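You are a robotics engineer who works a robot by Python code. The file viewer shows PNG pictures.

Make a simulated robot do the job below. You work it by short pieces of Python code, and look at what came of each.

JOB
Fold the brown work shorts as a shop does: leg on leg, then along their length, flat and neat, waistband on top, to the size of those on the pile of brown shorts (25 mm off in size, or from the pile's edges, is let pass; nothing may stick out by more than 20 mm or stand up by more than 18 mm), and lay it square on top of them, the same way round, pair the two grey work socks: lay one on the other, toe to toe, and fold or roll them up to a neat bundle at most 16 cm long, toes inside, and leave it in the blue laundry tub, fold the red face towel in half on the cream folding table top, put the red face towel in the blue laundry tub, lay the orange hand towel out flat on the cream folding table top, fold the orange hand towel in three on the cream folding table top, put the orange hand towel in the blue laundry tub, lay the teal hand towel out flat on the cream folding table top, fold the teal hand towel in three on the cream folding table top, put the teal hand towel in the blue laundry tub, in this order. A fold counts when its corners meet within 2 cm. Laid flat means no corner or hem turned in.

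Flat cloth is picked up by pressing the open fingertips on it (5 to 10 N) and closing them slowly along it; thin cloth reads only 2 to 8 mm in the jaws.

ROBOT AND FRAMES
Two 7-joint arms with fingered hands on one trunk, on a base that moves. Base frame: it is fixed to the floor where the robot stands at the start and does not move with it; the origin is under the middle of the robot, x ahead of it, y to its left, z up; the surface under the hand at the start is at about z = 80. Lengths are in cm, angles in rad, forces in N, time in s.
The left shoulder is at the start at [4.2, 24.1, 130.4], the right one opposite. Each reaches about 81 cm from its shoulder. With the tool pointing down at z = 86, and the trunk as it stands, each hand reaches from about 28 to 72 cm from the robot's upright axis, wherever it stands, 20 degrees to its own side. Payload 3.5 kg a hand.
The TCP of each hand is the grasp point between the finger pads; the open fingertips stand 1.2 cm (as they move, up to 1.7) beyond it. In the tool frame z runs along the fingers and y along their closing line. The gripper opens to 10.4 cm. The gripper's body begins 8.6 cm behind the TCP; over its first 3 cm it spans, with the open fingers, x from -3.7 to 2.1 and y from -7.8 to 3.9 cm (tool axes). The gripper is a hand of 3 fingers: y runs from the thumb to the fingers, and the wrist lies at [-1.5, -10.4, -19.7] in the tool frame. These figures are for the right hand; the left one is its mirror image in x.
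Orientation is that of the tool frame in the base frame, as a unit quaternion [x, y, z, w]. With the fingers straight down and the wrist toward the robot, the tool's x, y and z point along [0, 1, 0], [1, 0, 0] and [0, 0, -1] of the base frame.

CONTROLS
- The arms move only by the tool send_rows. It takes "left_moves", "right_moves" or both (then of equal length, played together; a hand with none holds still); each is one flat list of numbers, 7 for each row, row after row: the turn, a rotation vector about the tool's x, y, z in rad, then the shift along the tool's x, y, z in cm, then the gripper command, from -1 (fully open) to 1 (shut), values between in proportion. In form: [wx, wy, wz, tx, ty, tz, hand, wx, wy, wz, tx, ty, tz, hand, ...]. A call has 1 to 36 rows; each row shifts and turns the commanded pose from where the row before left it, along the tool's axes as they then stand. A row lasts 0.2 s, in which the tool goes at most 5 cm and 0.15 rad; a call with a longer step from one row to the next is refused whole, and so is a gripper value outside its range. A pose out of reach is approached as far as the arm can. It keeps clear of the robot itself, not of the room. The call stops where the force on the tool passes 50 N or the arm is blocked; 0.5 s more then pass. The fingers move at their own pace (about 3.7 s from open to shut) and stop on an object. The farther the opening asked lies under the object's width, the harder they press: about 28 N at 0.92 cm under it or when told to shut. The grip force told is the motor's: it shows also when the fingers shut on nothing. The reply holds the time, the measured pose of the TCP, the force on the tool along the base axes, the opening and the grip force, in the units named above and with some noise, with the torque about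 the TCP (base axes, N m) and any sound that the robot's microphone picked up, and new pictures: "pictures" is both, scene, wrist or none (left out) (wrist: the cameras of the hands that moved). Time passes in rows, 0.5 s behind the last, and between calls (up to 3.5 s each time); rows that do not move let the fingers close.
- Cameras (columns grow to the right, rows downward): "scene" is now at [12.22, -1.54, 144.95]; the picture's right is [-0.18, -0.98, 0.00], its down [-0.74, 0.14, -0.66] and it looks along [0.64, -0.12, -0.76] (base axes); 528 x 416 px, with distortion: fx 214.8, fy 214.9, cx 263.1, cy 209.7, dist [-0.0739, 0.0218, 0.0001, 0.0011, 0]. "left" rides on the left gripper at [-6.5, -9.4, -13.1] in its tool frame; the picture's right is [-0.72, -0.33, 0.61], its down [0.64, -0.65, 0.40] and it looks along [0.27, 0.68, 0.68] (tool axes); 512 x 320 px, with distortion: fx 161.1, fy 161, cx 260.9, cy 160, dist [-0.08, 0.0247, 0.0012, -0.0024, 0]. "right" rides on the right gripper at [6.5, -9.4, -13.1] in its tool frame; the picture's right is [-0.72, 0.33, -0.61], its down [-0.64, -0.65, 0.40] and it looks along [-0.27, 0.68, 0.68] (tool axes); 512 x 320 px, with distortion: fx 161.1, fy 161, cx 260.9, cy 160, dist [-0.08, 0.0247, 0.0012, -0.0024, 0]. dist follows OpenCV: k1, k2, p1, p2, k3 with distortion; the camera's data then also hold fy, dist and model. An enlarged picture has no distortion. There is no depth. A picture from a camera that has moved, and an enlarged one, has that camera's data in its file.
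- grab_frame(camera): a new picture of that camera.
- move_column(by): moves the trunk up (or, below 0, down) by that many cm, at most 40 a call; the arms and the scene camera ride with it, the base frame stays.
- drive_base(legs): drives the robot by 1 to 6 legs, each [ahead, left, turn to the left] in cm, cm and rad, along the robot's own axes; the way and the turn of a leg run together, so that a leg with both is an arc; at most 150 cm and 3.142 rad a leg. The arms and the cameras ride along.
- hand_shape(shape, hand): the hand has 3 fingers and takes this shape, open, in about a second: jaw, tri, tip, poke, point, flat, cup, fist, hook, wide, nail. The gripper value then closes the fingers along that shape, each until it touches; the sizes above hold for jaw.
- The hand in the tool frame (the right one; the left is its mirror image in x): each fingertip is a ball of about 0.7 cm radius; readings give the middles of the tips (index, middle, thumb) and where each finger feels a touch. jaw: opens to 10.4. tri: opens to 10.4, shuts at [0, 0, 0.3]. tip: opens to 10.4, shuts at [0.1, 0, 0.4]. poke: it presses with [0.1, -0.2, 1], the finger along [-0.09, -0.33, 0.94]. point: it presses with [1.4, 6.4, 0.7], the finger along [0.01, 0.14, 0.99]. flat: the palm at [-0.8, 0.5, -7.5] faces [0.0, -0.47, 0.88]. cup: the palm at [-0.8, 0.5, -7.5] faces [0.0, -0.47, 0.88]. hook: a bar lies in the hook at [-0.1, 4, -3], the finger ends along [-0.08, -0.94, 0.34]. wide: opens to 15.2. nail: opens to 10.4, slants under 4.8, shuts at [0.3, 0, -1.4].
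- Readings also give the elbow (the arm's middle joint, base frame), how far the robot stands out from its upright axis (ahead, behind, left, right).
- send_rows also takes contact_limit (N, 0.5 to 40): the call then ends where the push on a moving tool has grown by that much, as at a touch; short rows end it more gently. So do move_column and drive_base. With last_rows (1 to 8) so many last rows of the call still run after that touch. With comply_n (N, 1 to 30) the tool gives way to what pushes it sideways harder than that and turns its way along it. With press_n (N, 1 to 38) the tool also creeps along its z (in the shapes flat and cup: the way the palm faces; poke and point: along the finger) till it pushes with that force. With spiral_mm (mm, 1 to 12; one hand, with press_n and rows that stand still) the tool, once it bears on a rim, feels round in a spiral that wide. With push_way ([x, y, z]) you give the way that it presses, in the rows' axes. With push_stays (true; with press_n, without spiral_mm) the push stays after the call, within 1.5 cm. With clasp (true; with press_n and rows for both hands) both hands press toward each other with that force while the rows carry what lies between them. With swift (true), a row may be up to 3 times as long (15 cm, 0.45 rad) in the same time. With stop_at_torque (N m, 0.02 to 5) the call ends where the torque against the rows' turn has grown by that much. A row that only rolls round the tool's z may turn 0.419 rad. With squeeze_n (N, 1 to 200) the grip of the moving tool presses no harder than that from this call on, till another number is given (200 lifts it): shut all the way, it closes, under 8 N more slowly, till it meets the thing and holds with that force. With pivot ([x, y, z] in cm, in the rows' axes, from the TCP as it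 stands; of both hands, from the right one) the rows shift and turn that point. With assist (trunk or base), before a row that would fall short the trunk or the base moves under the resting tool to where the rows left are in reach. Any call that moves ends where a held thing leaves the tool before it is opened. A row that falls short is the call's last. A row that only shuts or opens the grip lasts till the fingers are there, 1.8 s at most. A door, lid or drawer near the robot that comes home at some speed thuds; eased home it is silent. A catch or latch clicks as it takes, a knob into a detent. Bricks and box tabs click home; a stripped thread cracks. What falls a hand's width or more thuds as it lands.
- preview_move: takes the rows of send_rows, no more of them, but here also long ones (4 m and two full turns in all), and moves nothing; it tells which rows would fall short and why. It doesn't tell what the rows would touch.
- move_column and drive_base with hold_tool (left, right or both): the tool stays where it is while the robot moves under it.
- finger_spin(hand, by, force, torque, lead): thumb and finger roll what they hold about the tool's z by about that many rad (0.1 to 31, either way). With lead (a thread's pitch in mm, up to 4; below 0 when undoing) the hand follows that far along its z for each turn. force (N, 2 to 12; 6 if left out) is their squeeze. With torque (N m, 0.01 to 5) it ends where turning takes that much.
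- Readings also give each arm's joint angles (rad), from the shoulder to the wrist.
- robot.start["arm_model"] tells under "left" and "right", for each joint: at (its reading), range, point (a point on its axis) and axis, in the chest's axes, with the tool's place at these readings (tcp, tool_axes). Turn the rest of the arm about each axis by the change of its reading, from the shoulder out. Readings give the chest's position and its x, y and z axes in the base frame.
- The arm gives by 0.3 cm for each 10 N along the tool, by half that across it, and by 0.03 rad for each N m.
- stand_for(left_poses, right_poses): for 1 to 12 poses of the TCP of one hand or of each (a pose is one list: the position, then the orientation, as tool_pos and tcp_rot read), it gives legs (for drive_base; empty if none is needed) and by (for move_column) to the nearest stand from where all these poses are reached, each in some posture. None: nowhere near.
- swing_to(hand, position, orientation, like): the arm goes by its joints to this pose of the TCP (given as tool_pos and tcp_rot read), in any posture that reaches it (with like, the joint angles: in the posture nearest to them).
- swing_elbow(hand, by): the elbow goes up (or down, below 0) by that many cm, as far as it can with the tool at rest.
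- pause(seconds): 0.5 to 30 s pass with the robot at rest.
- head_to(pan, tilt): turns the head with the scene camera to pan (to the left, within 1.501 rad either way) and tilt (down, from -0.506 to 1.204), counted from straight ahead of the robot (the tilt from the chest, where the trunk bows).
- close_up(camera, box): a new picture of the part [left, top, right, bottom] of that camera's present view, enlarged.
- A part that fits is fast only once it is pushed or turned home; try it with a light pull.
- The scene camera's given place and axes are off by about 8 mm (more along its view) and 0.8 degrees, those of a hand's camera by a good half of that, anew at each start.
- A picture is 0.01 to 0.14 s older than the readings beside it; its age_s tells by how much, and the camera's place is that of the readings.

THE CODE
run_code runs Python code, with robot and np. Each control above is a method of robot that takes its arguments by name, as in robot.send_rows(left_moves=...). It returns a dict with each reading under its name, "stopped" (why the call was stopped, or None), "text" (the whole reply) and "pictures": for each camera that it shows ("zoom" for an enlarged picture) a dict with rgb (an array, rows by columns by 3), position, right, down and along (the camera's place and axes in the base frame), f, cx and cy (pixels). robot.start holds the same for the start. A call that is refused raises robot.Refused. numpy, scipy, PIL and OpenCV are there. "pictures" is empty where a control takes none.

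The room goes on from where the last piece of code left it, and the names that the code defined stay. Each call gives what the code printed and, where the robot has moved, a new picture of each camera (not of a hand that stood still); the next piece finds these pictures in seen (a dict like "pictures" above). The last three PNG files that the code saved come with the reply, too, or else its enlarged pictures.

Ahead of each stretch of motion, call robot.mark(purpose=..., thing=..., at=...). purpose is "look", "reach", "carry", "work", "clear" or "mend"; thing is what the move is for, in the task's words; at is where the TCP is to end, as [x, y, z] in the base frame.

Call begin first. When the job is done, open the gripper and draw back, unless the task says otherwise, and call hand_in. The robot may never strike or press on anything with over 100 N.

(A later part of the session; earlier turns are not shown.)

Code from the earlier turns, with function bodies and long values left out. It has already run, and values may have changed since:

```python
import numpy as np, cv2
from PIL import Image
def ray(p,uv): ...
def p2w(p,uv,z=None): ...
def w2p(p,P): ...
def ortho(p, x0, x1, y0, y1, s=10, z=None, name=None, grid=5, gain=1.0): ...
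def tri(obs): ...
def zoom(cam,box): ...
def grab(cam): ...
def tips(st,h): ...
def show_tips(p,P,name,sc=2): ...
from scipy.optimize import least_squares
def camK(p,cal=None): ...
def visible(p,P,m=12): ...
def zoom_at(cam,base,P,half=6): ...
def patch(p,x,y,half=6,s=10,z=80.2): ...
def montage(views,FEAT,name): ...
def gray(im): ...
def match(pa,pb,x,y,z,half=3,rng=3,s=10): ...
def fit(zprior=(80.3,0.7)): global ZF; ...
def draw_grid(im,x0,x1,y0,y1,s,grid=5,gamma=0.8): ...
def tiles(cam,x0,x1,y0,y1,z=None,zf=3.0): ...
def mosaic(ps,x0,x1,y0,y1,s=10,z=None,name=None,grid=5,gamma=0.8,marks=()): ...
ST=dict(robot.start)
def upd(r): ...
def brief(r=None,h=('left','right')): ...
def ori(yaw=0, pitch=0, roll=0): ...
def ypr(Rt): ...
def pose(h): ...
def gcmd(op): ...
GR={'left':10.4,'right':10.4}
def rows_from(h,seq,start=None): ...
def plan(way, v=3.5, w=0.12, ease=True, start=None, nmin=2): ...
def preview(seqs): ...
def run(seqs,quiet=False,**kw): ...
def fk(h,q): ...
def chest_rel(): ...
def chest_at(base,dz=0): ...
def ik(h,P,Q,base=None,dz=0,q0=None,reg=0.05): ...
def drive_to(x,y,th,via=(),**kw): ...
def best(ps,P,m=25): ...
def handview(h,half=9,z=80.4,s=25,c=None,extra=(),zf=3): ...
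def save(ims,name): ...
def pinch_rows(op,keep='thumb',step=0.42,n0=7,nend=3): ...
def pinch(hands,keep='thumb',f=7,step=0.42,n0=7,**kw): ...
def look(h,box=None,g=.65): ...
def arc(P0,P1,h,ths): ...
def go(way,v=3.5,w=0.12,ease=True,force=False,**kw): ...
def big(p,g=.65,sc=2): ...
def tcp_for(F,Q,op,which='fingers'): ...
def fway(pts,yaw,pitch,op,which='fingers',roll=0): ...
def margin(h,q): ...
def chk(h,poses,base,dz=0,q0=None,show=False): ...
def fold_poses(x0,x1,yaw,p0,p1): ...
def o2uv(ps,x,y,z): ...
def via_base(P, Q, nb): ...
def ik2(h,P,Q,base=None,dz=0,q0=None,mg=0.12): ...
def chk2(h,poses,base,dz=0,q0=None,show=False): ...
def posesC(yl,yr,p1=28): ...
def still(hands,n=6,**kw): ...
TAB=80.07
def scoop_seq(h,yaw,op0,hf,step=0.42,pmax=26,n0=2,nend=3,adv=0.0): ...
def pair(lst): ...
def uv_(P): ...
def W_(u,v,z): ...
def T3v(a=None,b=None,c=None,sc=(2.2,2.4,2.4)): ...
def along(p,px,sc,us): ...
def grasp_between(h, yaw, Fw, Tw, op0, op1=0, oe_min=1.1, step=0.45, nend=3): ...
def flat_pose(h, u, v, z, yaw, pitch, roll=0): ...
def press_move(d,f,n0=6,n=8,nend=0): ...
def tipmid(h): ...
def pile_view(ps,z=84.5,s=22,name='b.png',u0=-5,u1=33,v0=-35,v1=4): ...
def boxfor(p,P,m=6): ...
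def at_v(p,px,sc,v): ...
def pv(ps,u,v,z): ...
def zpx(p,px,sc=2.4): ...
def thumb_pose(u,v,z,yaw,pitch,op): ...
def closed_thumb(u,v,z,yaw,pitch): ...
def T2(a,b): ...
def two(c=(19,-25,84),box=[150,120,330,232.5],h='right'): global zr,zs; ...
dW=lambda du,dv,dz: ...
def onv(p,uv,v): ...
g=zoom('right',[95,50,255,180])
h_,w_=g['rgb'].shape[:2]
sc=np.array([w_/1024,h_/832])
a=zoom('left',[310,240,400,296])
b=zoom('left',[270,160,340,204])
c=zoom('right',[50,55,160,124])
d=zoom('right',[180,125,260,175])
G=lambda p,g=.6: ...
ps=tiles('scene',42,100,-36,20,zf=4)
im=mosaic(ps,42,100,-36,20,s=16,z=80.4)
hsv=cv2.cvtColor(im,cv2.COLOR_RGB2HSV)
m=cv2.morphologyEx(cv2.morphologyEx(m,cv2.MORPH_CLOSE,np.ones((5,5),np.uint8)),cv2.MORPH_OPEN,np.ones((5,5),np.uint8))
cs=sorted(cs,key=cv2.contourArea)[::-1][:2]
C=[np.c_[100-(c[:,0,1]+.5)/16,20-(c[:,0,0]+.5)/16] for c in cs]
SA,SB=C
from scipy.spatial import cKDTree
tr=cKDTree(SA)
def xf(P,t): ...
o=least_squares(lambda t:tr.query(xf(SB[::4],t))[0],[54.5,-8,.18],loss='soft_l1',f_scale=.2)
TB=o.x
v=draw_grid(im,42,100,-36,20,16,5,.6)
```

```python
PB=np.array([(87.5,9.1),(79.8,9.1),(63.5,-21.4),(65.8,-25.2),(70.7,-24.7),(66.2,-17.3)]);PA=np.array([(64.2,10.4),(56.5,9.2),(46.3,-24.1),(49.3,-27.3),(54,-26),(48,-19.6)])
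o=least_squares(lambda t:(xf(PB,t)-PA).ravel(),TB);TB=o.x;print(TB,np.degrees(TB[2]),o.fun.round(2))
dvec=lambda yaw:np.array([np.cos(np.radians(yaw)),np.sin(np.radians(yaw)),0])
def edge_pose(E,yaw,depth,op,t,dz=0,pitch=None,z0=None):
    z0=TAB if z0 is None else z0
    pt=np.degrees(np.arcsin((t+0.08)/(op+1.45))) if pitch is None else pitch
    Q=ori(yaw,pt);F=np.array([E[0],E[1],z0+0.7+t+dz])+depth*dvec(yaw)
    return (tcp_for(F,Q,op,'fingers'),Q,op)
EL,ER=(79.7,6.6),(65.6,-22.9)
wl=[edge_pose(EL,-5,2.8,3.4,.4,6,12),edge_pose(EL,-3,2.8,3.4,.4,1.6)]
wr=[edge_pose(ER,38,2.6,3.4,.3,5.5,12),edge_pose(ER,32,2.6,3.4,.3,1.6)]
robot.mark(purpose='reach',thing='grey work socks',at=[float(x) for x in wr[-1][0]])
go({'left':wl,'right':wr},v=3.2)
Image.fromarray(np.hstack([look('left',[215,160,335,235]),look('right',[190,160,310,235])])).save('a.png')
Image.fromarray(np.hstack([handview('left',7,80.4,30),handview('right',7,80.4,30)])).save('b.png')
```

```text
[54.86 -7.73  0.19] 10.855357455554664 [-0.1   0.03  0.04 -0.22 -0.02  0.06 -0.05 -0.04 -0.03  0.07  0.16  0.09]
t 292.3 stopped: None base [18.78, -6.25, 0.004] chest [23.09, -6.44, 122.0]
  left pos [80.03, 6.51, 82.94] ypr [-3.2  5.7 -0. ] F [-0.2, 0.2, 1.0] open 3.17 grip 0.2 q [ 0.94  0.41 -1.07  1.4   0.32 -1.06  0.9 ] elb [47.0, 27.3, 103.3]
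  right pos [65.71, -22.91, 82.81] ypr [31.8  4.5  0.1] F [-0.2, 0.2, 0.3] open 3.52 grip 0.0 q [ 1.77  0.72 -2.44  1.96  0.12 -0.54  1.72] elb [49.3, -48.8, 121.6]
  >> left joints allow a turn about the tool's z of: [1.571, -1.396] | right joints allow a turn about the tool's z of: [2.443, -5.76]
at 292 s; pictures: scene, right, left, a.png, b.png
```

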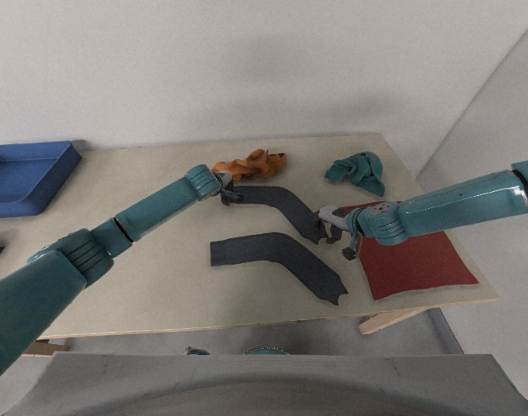

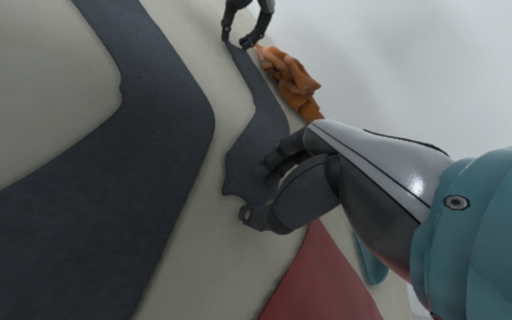

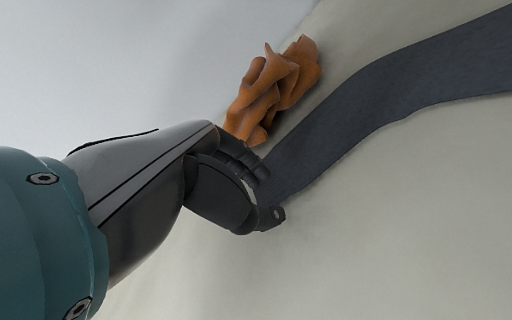

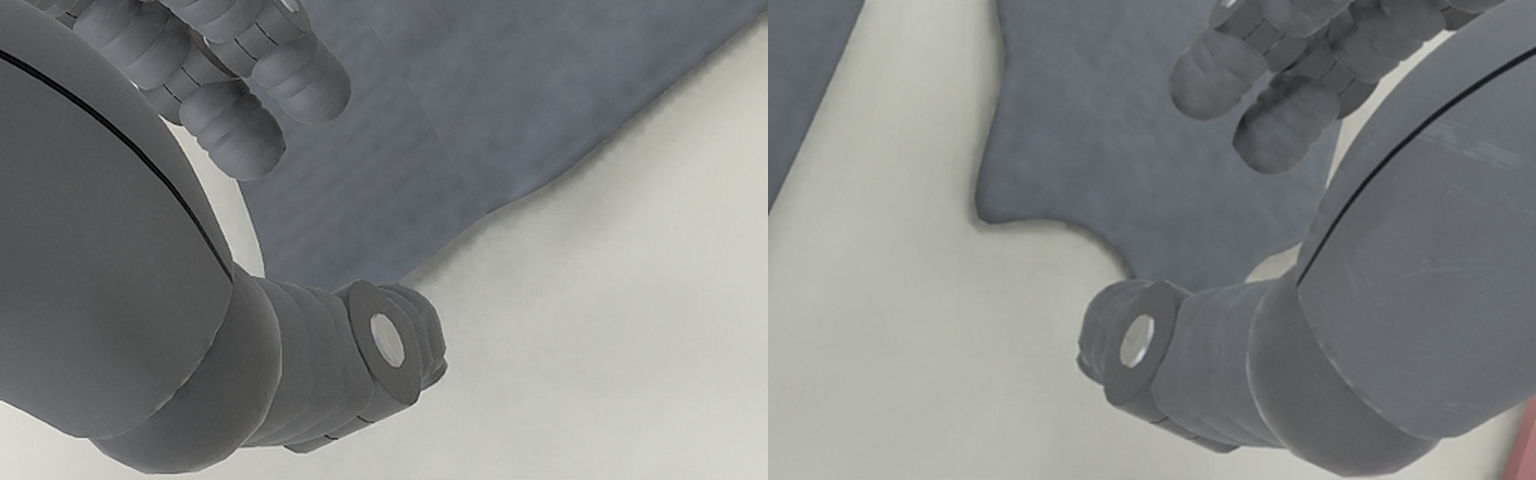

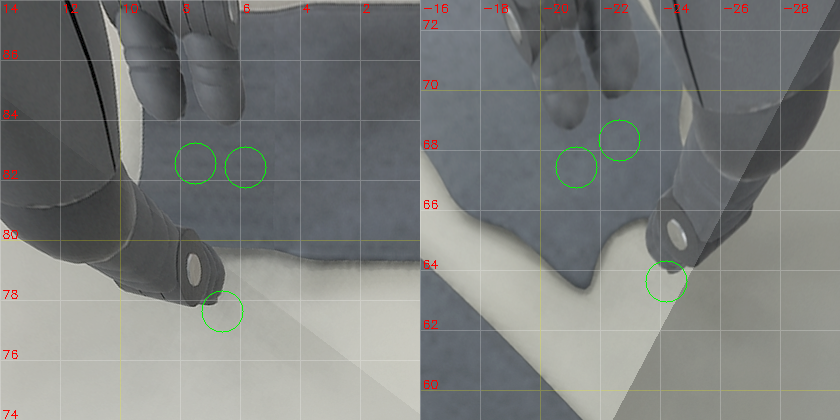

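```python
def scoop2(h,yaw,t,down=1.1,nd=2,n0=4,step=0.42,nend=3,pmax=20,adv=0.0,keep='fingers'):
    # the kept digit stays on the cloth (t higher), the other slides to it along the table
    p0,Q0=pose(h);op0=GR[h];sg=1 if keep=='fingers' else -1
    off=lambda op:np.array([0,max(op,0.5)/2+0.72,0.36]) if keep=='fingers' else np.array([0,-max(op,0.5)/2-0.72,0.28])
    F=p0+Q0.apply(off(op0));out=[];n=int(np.ceil(op0/step))
    for i in range(nd): out.append((p0-[0,0,down*(i+1)/nd],Q0,op0))
    out+=[out[-1] if out else (p0,Q0,op0)]*n0;F=F-[0,0,down]
    for i in list(range(1,n+1))+[n]*nend:
        op=op0*(1-i/n);pt=sg*min(pmax,np.degrees(np.arcsin(min(1,(t+sg*0.08)/(max(op,0.5)+1.45)))));Q=ori(yaw,pt)
        out.append((F+adv*i/n*dvec(yaw)-Q.apply(off(op)),Q,op))
    return out
sq={'left':scoop2('left',-3,.4),'right':scoop2('right',32,.3)}
robot.mark(purpose='reach',thing='grey work socks',at=[float(x) for x in sq['right'][-1][0]])
run(sq,press_n=4.5,squeeze_n=9)
for h in('left','right'): print(tips(ST,h).round(2),ST[h+'_fingertips'])
Image.fromarray(np.hstack([look('left',[215,160,335,235]),look('right',[190,160,310,235])])).save('a.png')
ps=tiles('scene',55,92,-30,15,zf=4)
mosaic(ps,42,100,-36,20,s=16,z=80.4,name='b.png',gamma=.6);
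```

```text
t 296.7 stopped: None base [18.78, -6.25, 0.004] chest [23.02, -6.45, 122.0]
  left pos [81.54, 6.36, 80.96] ypr [-2.8 14.3 -0.1] F [-1.8, -0.4, 5.1] open 1.06 grip 9.2 q [ 0.86  0.38 -1.06  1.34  0.09 -0.89  1.02] elb [45.6, 26.6, 101.4]
  right pos [66.98, -22.07, 81.11] ypr [32.4 11.2 -0.1] F [-0.6, 0.9, 4.4] open 0.79 grip 9.5 q [ 1.57  0.77 -2.28  1.89 -0.11 -0.56  1.77] elb [48.0, -49.9, 117.3]
  >> left_touch: [-, -, [-0.36, -0.27, 0.82]] | left joints allow a turn about the tool's z of: [0.698, -1.396] | right joints allow a turn about the tool's z of: [2.618, -5.411]
[[82.17  5.7  80.96]
 [82.54  7.4  80.93]
 [81.2   6.29 81.  ]] [[-0.63, 0.64, 0.16], [1.09, 0.91, 0.26], [-0.09, -0.32, -0.12]]
[[ 67.26 -21.18  80.86]
 [ 68.34 -22.46  81.06]
 [ 66.59 -22.14  80.96]] [[0.6, 0.65, 0.38], [-1.06, 0.91, 0.23], [0.15, -0.39, 0.08]]
at 297 s; pictures: scene, right, left, a.png, b.png
```

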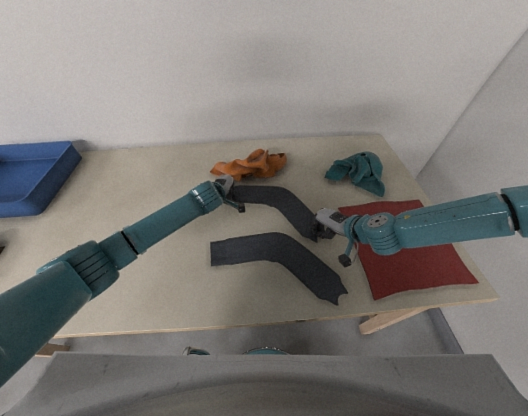

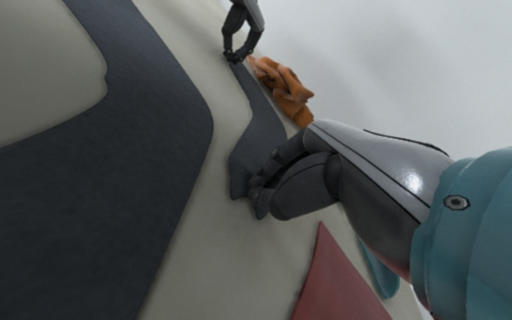

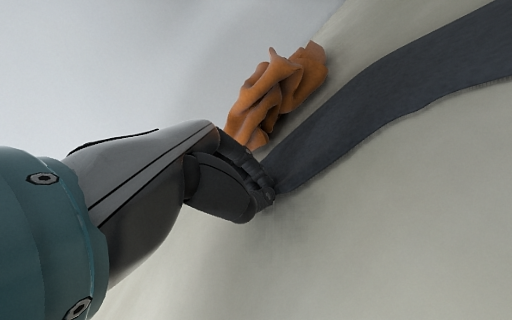

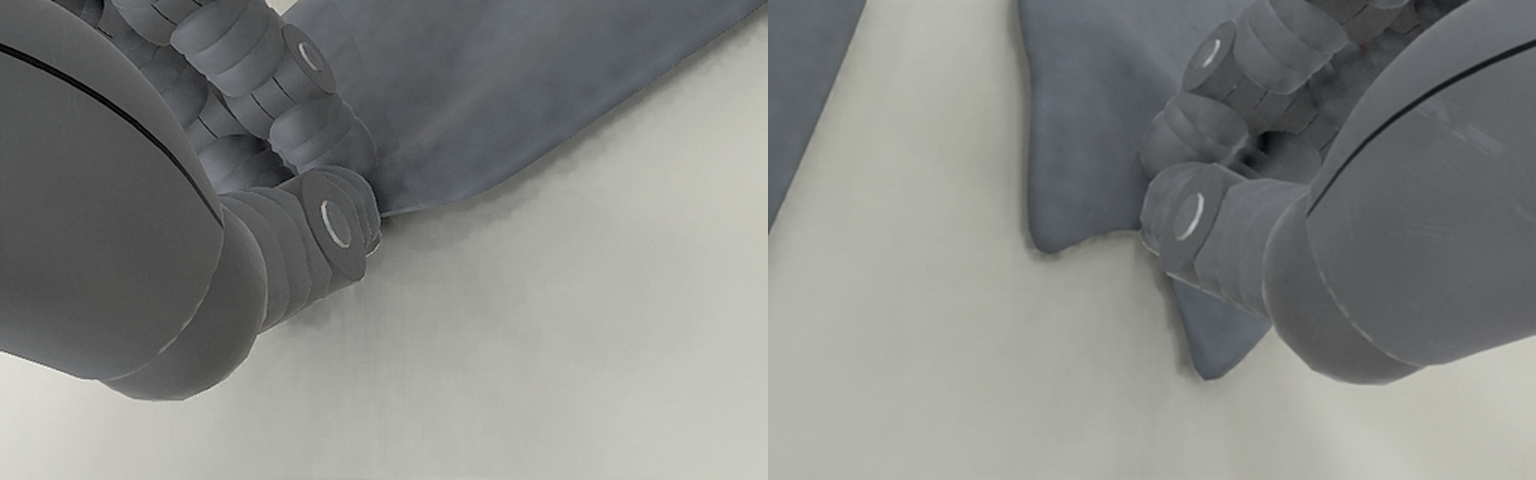

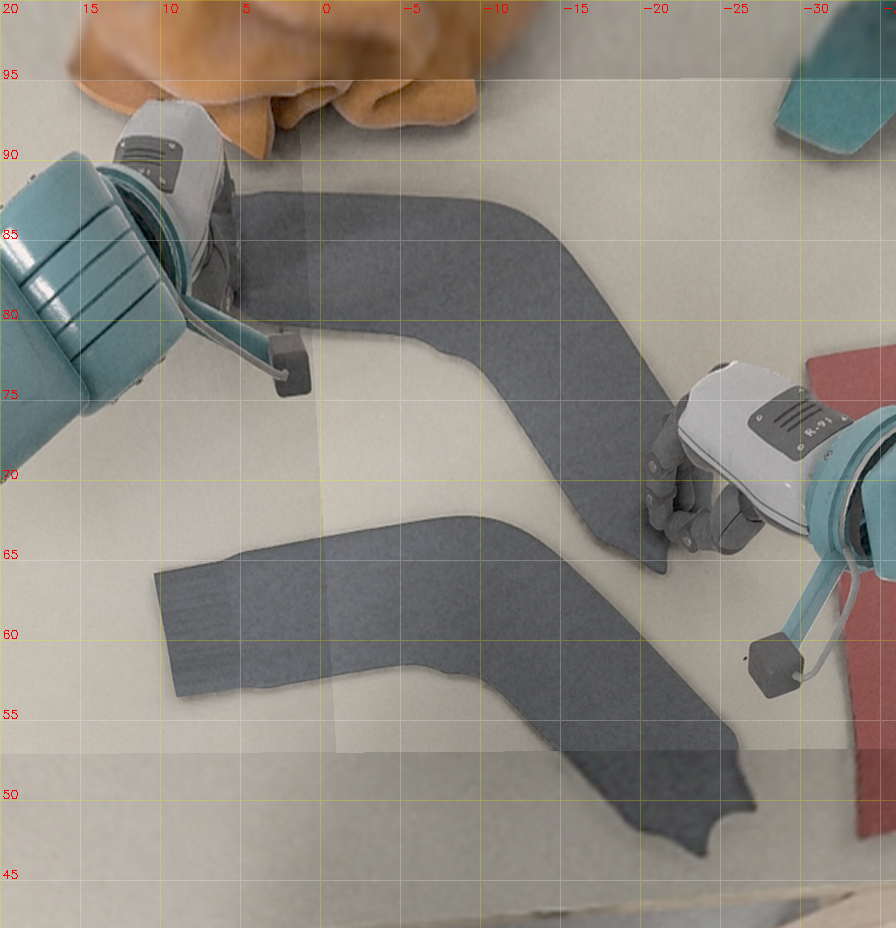

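```python
pl,Ql=pose('left');pr,Qr=pose('right')
robot.mark(purpose='carry',thing='grey work socks',at=[49.5,-24,82.5])
go({'left':[(pl+[-1,0,3.5],ori(-2,20),0)],'right':[(pr+[-0.6,0,3.5],ori(33,18),0)]},v=1.0)
for h in('left','right'): print(tips(ST,h).round(2),ST[h+'_fingertips'])
Image.fromarray(np.hstack([look('left',[215,160,335,235]),look('right',[190,160,310,235])])).save('a.png')
```

```text
t 297.8 stopped: stopped in row 4 (right hand): the held thing left the tool; the commanded pose is now the measured one base [18.78, -6.25, 0.004] chest [23.12, -6.45, 121.87]
  left pos [80.88, 6.35, 83.32] ypr [-1.9 18.4 -0. ] F [-0.6, 0.2, 1.6] open 0.35 grip 0.1 q [ 0.83  0.42 -1.05  1.48 -0.01 -0.96  1.08] elb [44.71, 27.7, 100.9]
  right pos [66.6, -22.12, 83.39] ypr [32.4 16.1 -0.2] F [-0.7, 0.5, 0.3] open 0.0 grip 1.4 q [ 1.52  0.88 -2.18  1.98 -0.19 -0.58  1.73] elb [45.8, -52.1, 116.5]
  >> left joints allow a turn about the tool's z of: [0.873, -1.745] | right joints allow a turn about the tool's z of: [2.443, -5.411] | stopped in row 4 (right hand): the held thing left the tool; the commanded pose is now the measured one
[[81.64  5.72 83.18]
 [81.78  7.4  83.26]
 [80.13  6.45 82.94]] [[-0.6, 0.7, 0.38], [1.08, 0.8, 0.33], [0.08, -0.83, 0.12]]
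[[ 67.09 -21.18  83.21]
 [ 67.76 -22.69  83.19]
 [ 66.19 -22.31  82.85]] [[0.53, 0.83, 0.43], [-1.1, 0.59, 0.38], [0.06, -0.58, 0.39]]
at 298 s; pictures: scene, right, left, a.png
```

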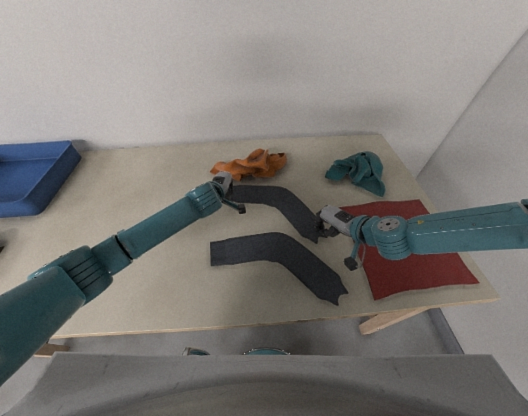

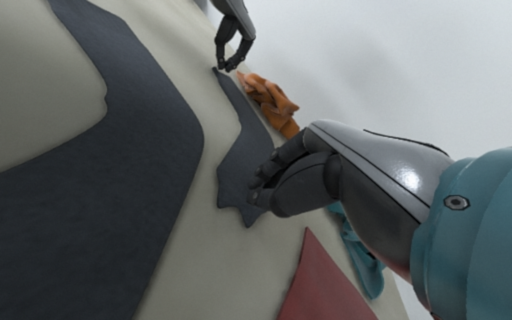

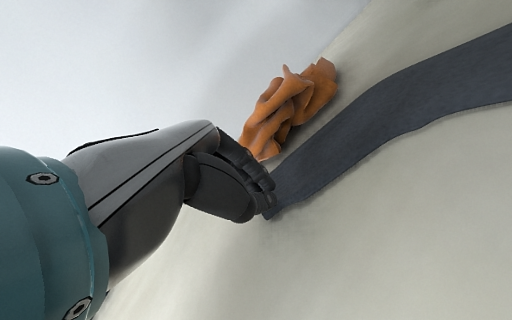

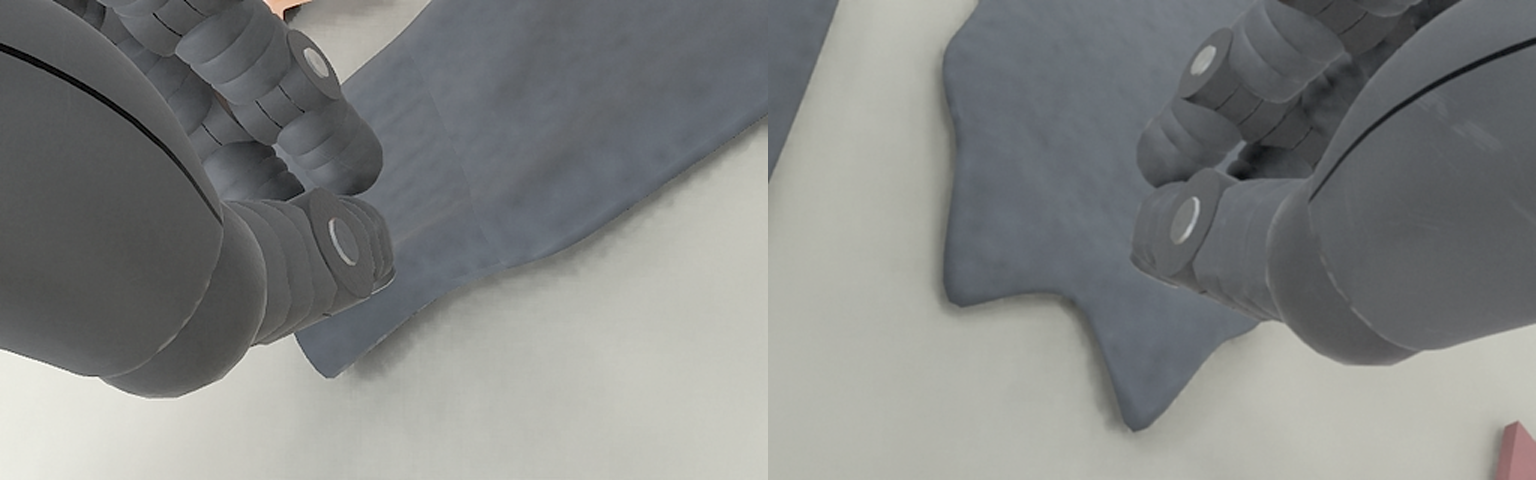

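```python
Image.fromarray(np.hstack([handview('left',8,80.4,30),handview('right',8,80.4,30)])).save('a.png')
ps=tiles('scene',55,92,-30,15,zf=4)
mosaic(ps,42,100,-36,20,s=16,z=80.4,name='b.png',gamma=.6);
```

```text
at 298 s; pictures: a.png, b.png
```

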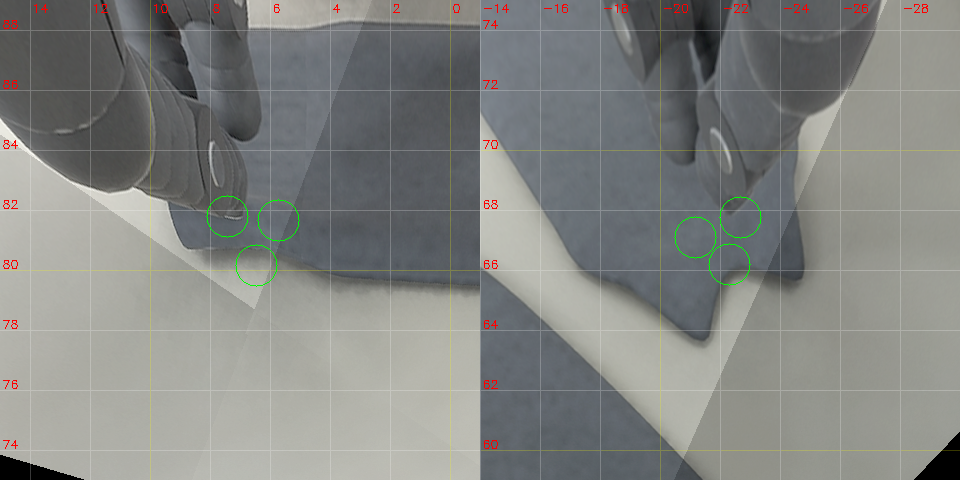

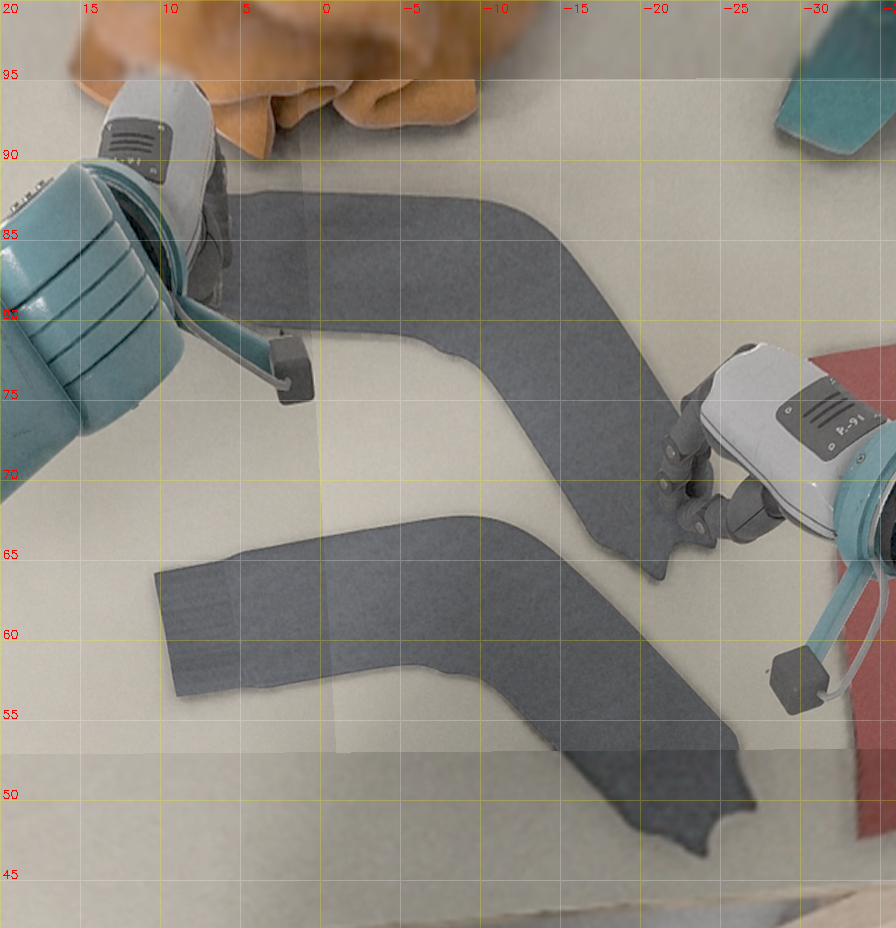

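```python
Ql,Qr=ori(0,1),ori(32,1);op=5.2
PL=np.array([84.35,5.8,81.75]);PR=tcp_for([66.6,-22.1,81.5],Qr,op,'thumb')
robot.mark(purpose='mend',thing='grey work socks',at=[float(x) for x in PR])
go({'left':[(PL+[-0.6,0,1.2],ori(0,4),4.8),(PL,Ql,op)],'right':[(PR+[-0.4,-0.2,1.2],ori(32,4),4.8),(PR,Qr,op)]},v=1.0)
for h in('left','right'): print(tips(ST,h).round(2))
pinch(['left','right'],keep={'left':'mid','right':'fingers'},f=6.5,n0=5,squeeze_n=10)
Image.fromarray(np.hstack([look('left',[215,160,335,235]),look('right',[190,160,310,235])])).save('a.png')
ps=tiles('scene',55,92,-30,15,zf=4)
mosaic(ps,42,100,-36,20,s=16,z=80.4,name='b.png',gamma=.6);
```

```text
t 301.2 stopped: None base [18.79, -6.24, 0.004] chest [23.14, -6.44, 121.88]
  left pos [84.34, 5.83, 81.73] ypr [-0.2  0.8  0.2] F [-0.4, 0.4, 0.8] open 5.09 grip 0.0 q [ 1.05  0.22 -1.03  1.    0.41 -1.    0.77] elb [49.9, 21.8, 104.9]
  right pos [69.39, -20.33, 81.8] ypr [32.1  0.9 -0.2] F [0.1, 0.3, 0.1] open 5.02 grip 0.0 q [ 1.65  0.64 -2.23  1.76  0.52 -0.52  1.32] elb [50.7, -46.6, 118.8]
  >> left joints allow a turn about the tool's z of: [0.873, -0.873] | right joints allow a turn about the tool's z of: [3.142, -0.349]
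[[87.62  5.16 81.42]
 [87.66  6.94 81.52]
 [80.95  5.92 81.42]]
[[ 71.76 -18.13  81.37]
 [ 72.79 -19.55  81.43]
 [ 66.48 -22.13  81.48]]
t 305.9 stopped: None base [18.79, -6.25, 0.004] chest [23.03, -6.46, 121.89]
  left pos [84.41, 5.71, 81.13] ypr [-0.3  1.3 -0.2] F [0.6, -0.4, 7.9] open 0.92 grip 10.2 q [ 1.04  0.21 -1.03  0.98  0.4  -0.96  0.77] elb [49.9, 21.5, 104.7]
  right pos [71.59, -18.89, 81.22] ypr [32.1  1.1 -0.1] F [-1.4, -0.5, 6.1] open 0.79 grip 10.4 q [ 1.63  0.56 -2.22  1.64  0.59 -0.47  1.29] elb [51.9, -44.4, 118.4]
  >> left joints allow a turn about the tool's z of: [0.873, -0.698] | right joints allow a turn about the tool's z of: [2.618, -0.349]
left tips [[-0.61, 1.0, 0.32], [1.13, 1.06, 0.28], [-0.12, -0.7, 0.01]]
right tips [[0.67, 0.77, 0.33], [-1.11, 0.8, 0.35], [0.07, -0.84, 0.15]]
at 306 s; pictures: scene, right, left, a.png, b.png
```

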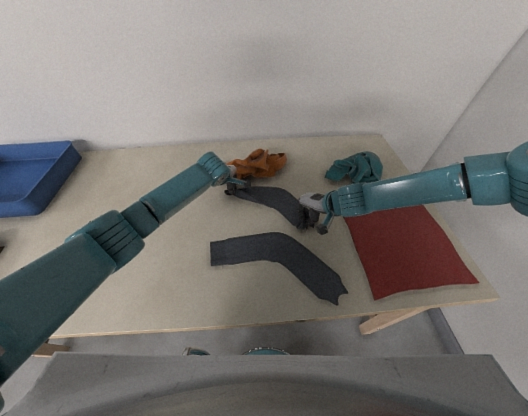

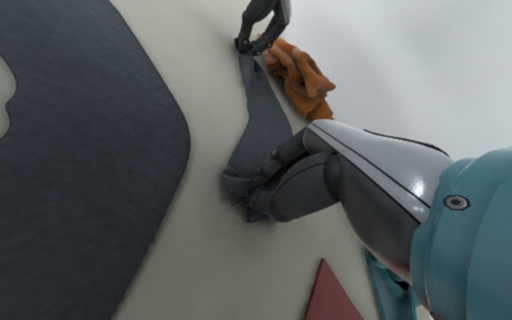

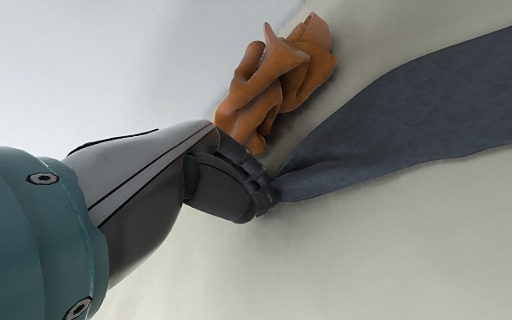

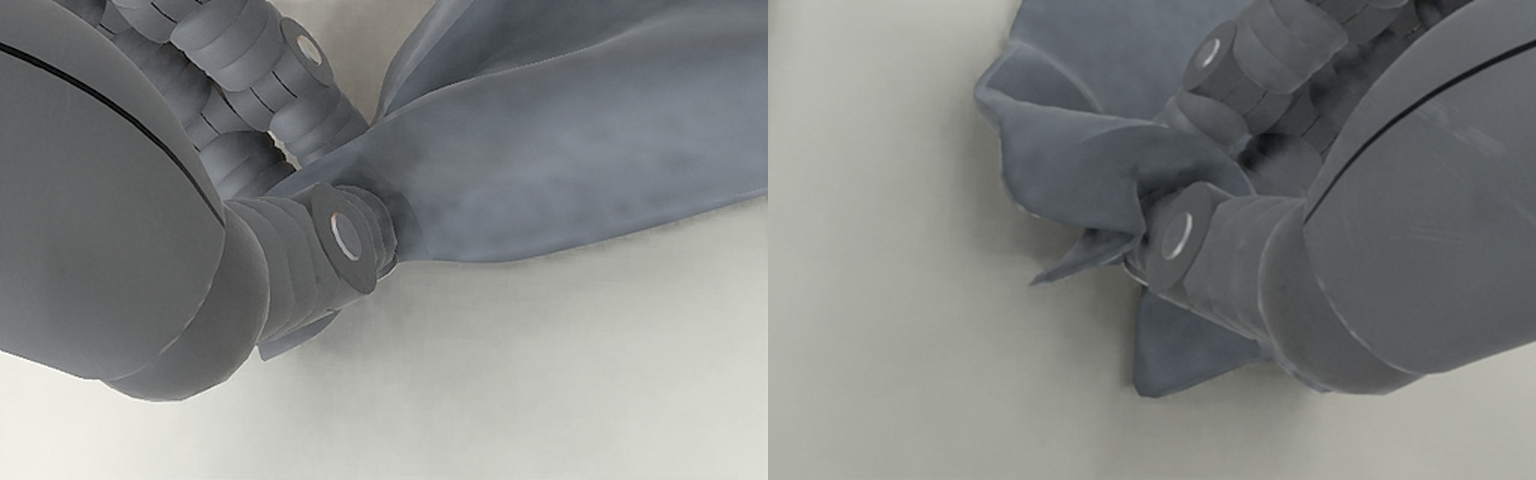

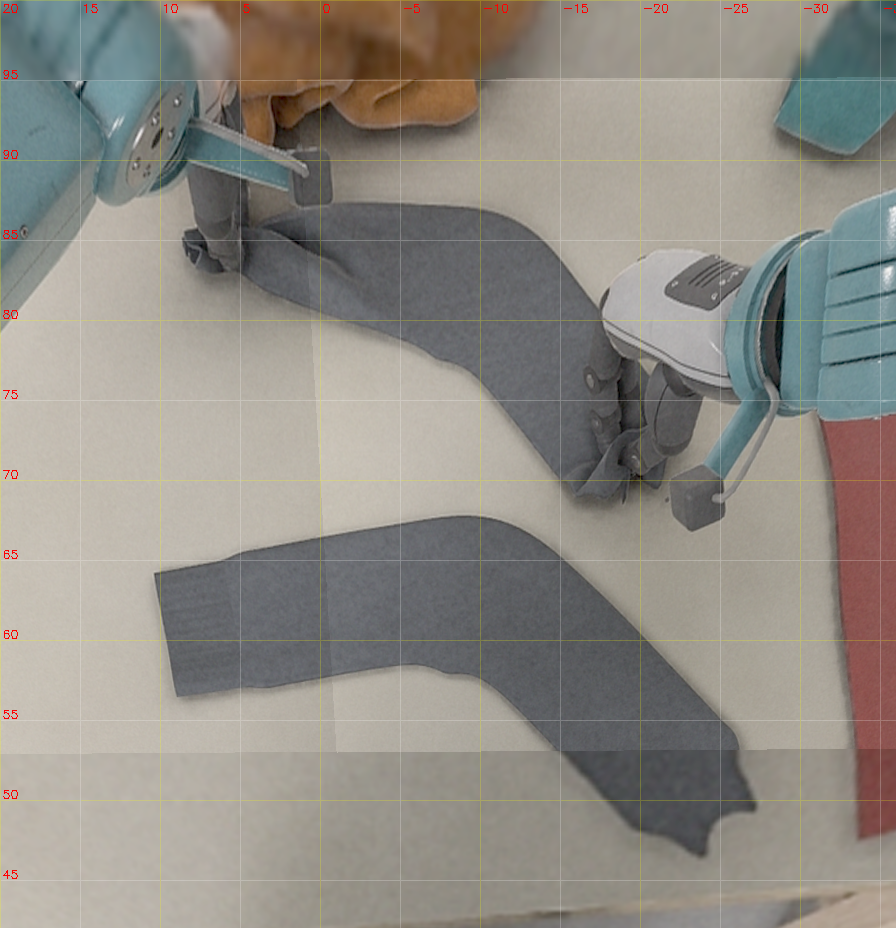

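```python
pl,Ql=pose('left');pr,Qr=pose('right')
TL=np.r_[xf([83.65,5.7],TB),82.0];TR=np.r_[xf([71.35,-19.15],TB),82.0];print(TL,TR,np.linalg.norm((pl-pr)[:2]),np.linalg.norm(TL-TR))
way={'left':[],'right':[]}
for f,z in((0.04,2.5),(0.2,6),(0.42,7.5),(0.68,5.8),(0.87,2.6),(1,0)):
    way['left'].append((pl+(TL-pl)*f+[0,0,z],ori(10.9*f,1),0));way['right'].append((pr+(TR-pr)*f+[0,0,z],ori(32+10.9*f,1),0))
robot.mark(purpose='carry',thing='grey work socks',at=[float(x) for x in TR])
go(way,v=2.0)
ps=tiles('scene',42,92,-32,15,zf=4)
mosaic(ps,42,100,-36,20,s=16,z=80.6,name='b.png',gamma=.6,marks=SA[::25]);
```

```text
[60.96  6.37 82.  ] [ 53.56 -20.35  82.  ] 27.7400865175291 27.72746833015954
t 309.8 stopped: None base [18.79, -6.25, 0.004] chest [23.15, -6.45, 121.83]
  left pos [60.85, 6.35, 81.69] ypr [11.3  0.4  0.2] F [0.6, 0.0, 0.2] open 0.84 grip 9.9 q [ 0.62  0.55 -1.13  2.08  0.05 -1.63  1.35] elb [39.2, 31.3, 98.6]
  right pos [53.62, -20.4, 81.74] ypr [42.8  1.1 -0. ] F [0.1, -0.1, 0.4] open 0.72 grip 9.8 q [ 1.45  0.92 -2.17  2.28  0.17 -0.76  1.27] elb [44.5, -53.0, 115.2]
  >> left joints allow a turn about the tool's z of: [4.363, -0.524] | right joints allow a turn about the tool's z of: [1.92, -0.524]
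at 310 s; pictures: scene, right, left, b.png
```

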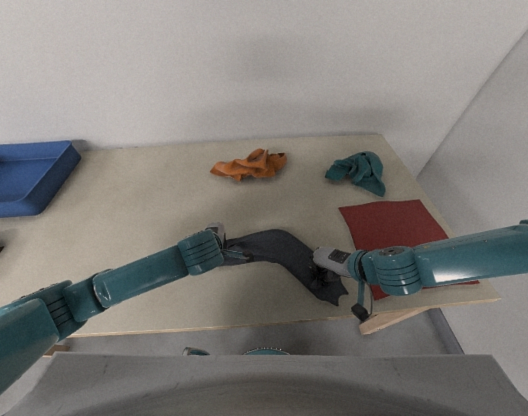

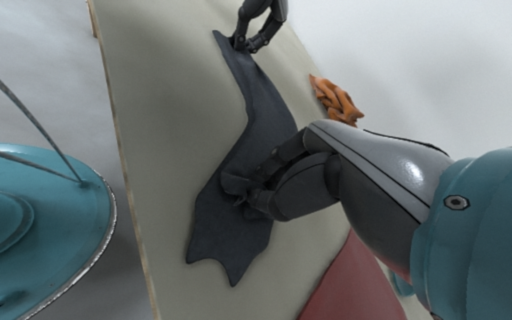

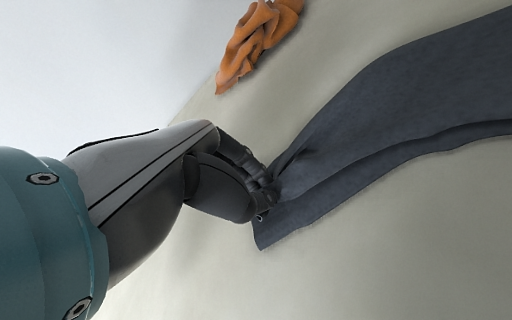

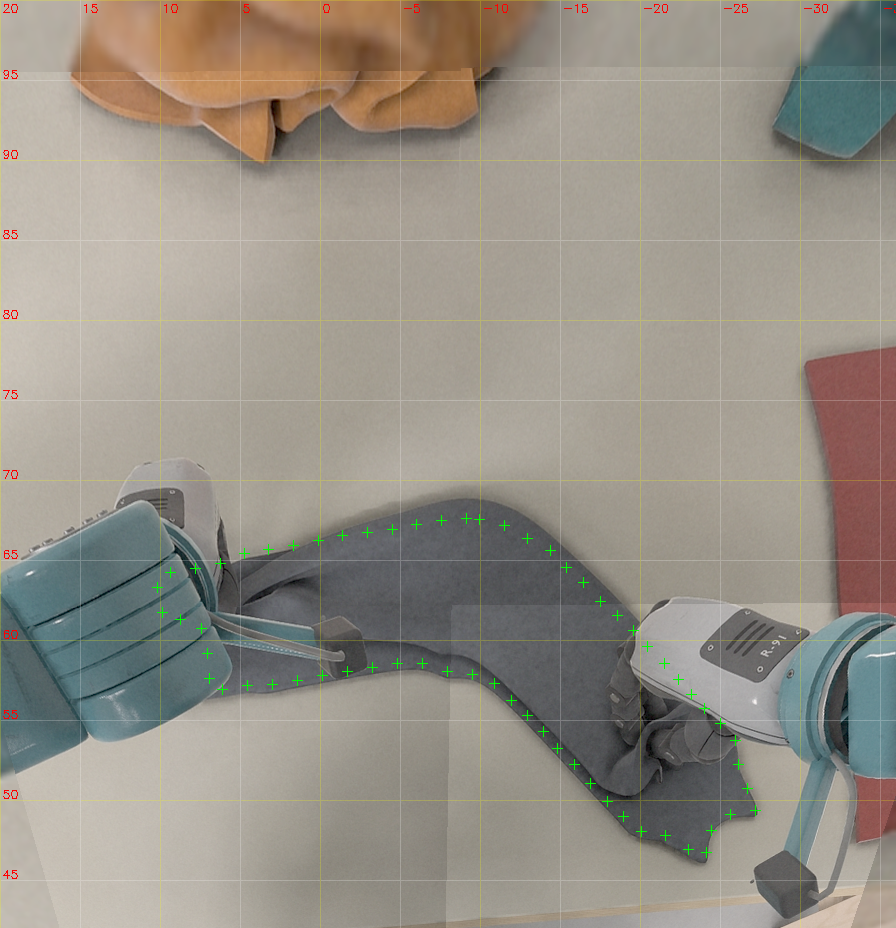

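```python
def unpinch(hands,keep,op1,f=3,step=0.5,n0=3,op0=0.6,nend=1,**kw):
    args={};n=int(np.ceil((op1-op0)/step))
    for h in hands:
        k={'thumb':.5,'fingers':-.5,'mid':0}[keep[h] if isinstance(keep,dict) else keep]
        rows=[[0,0,0,0,0,0,1.0]]*n0+[[0,0,0,0,k*(op1-op0)/n,0,gcmd(op0+(op1-op0)*(i+1)/n)] for i in range(n)]+[[0,0,0,0,0,0,gcmd(op1)]]*nend
        args[h+'_moves']=[float(x) for r_ in rows for x in r_]
    r=upd(robot.send_rows(**args,press_n=f,**kw))
    for h in hands: GR[h]=op1
    brief(h=hands);return r
robot.mark(purpose='clear',thing='grey work socks',at=[51.5,-22,85])
unpinch(['left','right'],{'left':'mid','right':'fingers'},5.4,f=2.5)
pl,Ql=pose('left');pr,Qr=pose('right')
go({'left':[(pl+[0,0.5,3],Ql,5.4),(pl+[2,12,8],ori(5,10),5.4)],'right':[(pr+[0,0,2],Qr,5.4),(pr+[0,0,3.5],Qr,5.6)]},v=2.5)
ps=tiles('scene',42,72,-32,15,zf=4)
mosaic(ps,42,80,-36,20,s=16,z=80.9,name='b.png',gamma=.6,marks=SA[::25]);
Image.fromarray(look('right',[150,150,330,262])).save('a.png')
```

```text
t 313.1 stopped: None base [18.79, -6.24, 0.004] chest [23.14, -6.43, 121.83]
  left pos [60.89, 6.34, 81.26] ypr [11.2  0.3  0.2] F [0.2, 0.6, 3.9] open 5.85 grip 0.0 q [ 0.62  0.55 -1.14  2.07  0.05 -1.62  1.35] elb [39.1, 31.2, 98.5]
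  right pos [51.91, -21.99, 81.44] ypr [42.8  1.2  0. ] F [0.4, 1.1, 1.9] open 4.42 grip 4.5 q [ 1.42  1.   -2.18  2.32  0.11 -0.75  1.25] elb [42.5, -54.5, 115.1]
  >> left joints allow a turn about the tool's z of: [4.363, -0.873] | right joints allow a turn about the tool's z of: [1.396, -0.524]
t 316.0 stopped: None base [18.79, -6.25, 0.004] chest [23.15, -6.45, 121.87]
  left pos [62.84, 18.32, 89.24] ypr [ 4.9 10.2  0.2] F [-0.7, -0.2, 0.8] open 5.47 grip 0.0 q [ 0.6   1.04 -0.96  2.33  0.18 -1.33  1.27] elb [34.4, 42.5, 107.1]
  right pos [51.87, -22.06, 84.85] ypr [42.7  1.  -0.1] F [-0.1, 0.2, -0.2] open 5.52 grip 0.1 q [ 1.52  1.04 -2.18  2.41  0.23 -0.78  1.19] elb [42.0, -55.3, 117.1]
  >> left joints allow a turn about the tool's z of: [4.363, -0.698] | right joints allow a turn about the tool's z of: [1.745, -0.524]
at 316 s; pictures: scene, right, left, b.png, a.png
```

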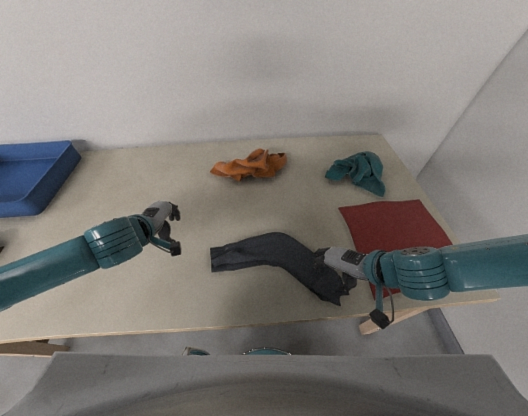

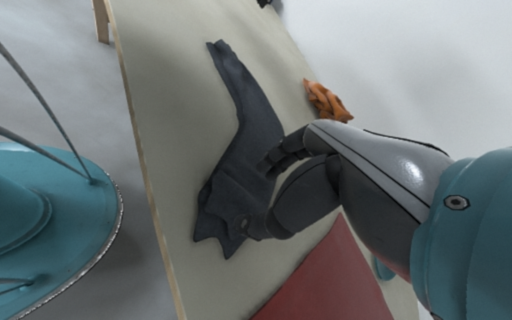

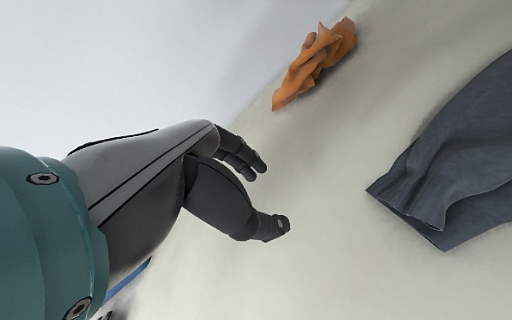

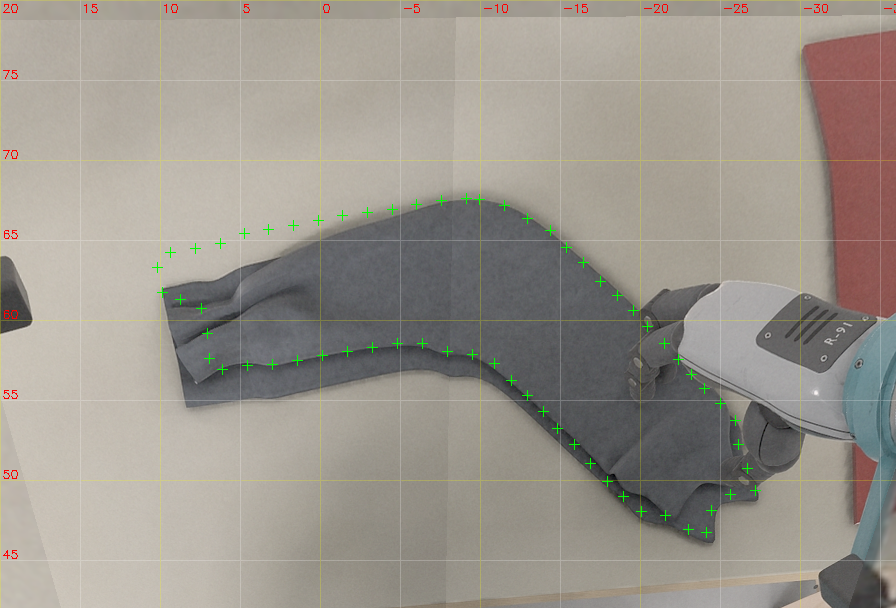

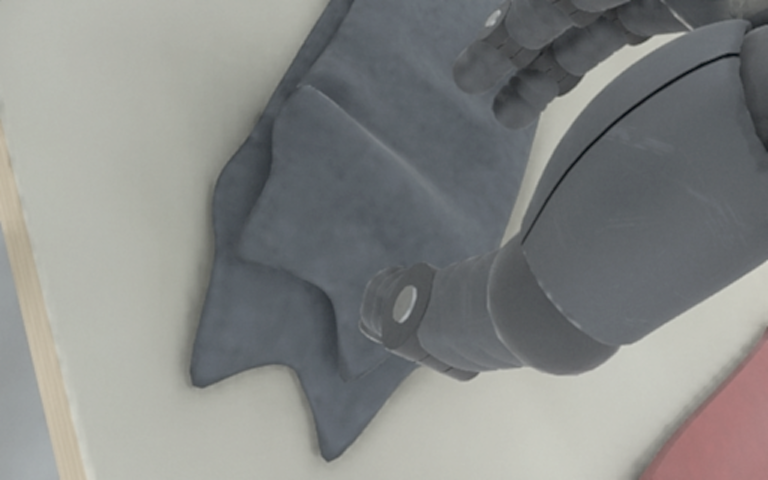

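```python
Qr=ori(44,3);op=6.0
PR=tcp_for([49.1,-24.6,81.6],Qr,op,'thumb')
robot.mark(purpose='reach',thing='grey work socks',at=[float(x) for x in PR])
# reach check of the whole fold
print(chk2('right',[([54,-19.9,81.4],ori(44,3)),([57.2,-11,91],ori(73,0)),([60.5,-1.9,82.6],ori(102,-10))],ST['robot x, y, heading'],0,q0=np.array(ST['right_joint angles']),show=True))
go({'right':[(PR,Qr,op)]},v=1.0)
print(tips(ST,'right').round(2))
pinch(['right'],keep='fingers',f=7,n0=5,squeeze_n=12)
Image.fromarray(look('right',[160,140,320,240])).save('a.png')
ps=tiles('scene',42,72,-32,15,zf=4)
mosaic(ps,42,80,-36,20,s=16,z=80.9,name='b.png',gamma=.6);
```

```text
right [ 54.  -19.9  81.4] [ 1.33  0.95 -2.05  2.25  0.16 -0.73  1.18] 0.0 [ 43.16 -53.51 113.5 ]
    right [ 57.2 -11.   91. ] [ 1.77  0.64 -2.06  2.12  1.12 -0.54  0.41] 0.0 [ 50.93 -46.49 122.3 ]
    right [60.5 -1.9 82.6] [ 1.49  0.16 -1.91  1.43  1.71 -0.77 -0.61] 0.0 [ 54.67 -32.51 114.84]
0.0
t 317.4 stopped: None base [18.79, -6.24, 0.004] chest [23.14, -6.44, 121.87]
  right pos [51.79, -22.02, 82.08] ypr [43.9  2.7  0.1] F [-0.5, -0.3, 0.1] open 5.88 grip 0.1 q [ 1.4   1.03 -2.17  2.33  0.09 -0.72  1.23] elb [41.6, -55.1, 115.1]
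  >> right joints allow a turn about the tool's z of: [1.396, -0.524]
[[ 53.98 -19.03  81.81]
 [ 55.16 -20.27  81.8 ]
 [ 49.14 -24.58  81.68]]
t 322.5 stopped: None base [18.78, -6.25, 0.004] chest [23.09, -6.44, 121.88]
  right pos [53.91, -19.79, 81.27] ypr [44.2  3.1 -0. ] F [-1.3, -0.5, 7.3] open 1.45 grip 11.8 q [ 1.38  0.93 -2.11  2.25  0.13 -0.73  1.24] elb [43.9, -53.1, 114.1]
  >> right joints allow a turn about the tool's z of: [1.92, -0.698]
right tips [[0.45, 1.11, 0.21], [-1.1, 1.16, 0.3], [0.11, -0.74, 0.13]]
at 322 s; pictures: scene, right, a.png, b.png
```

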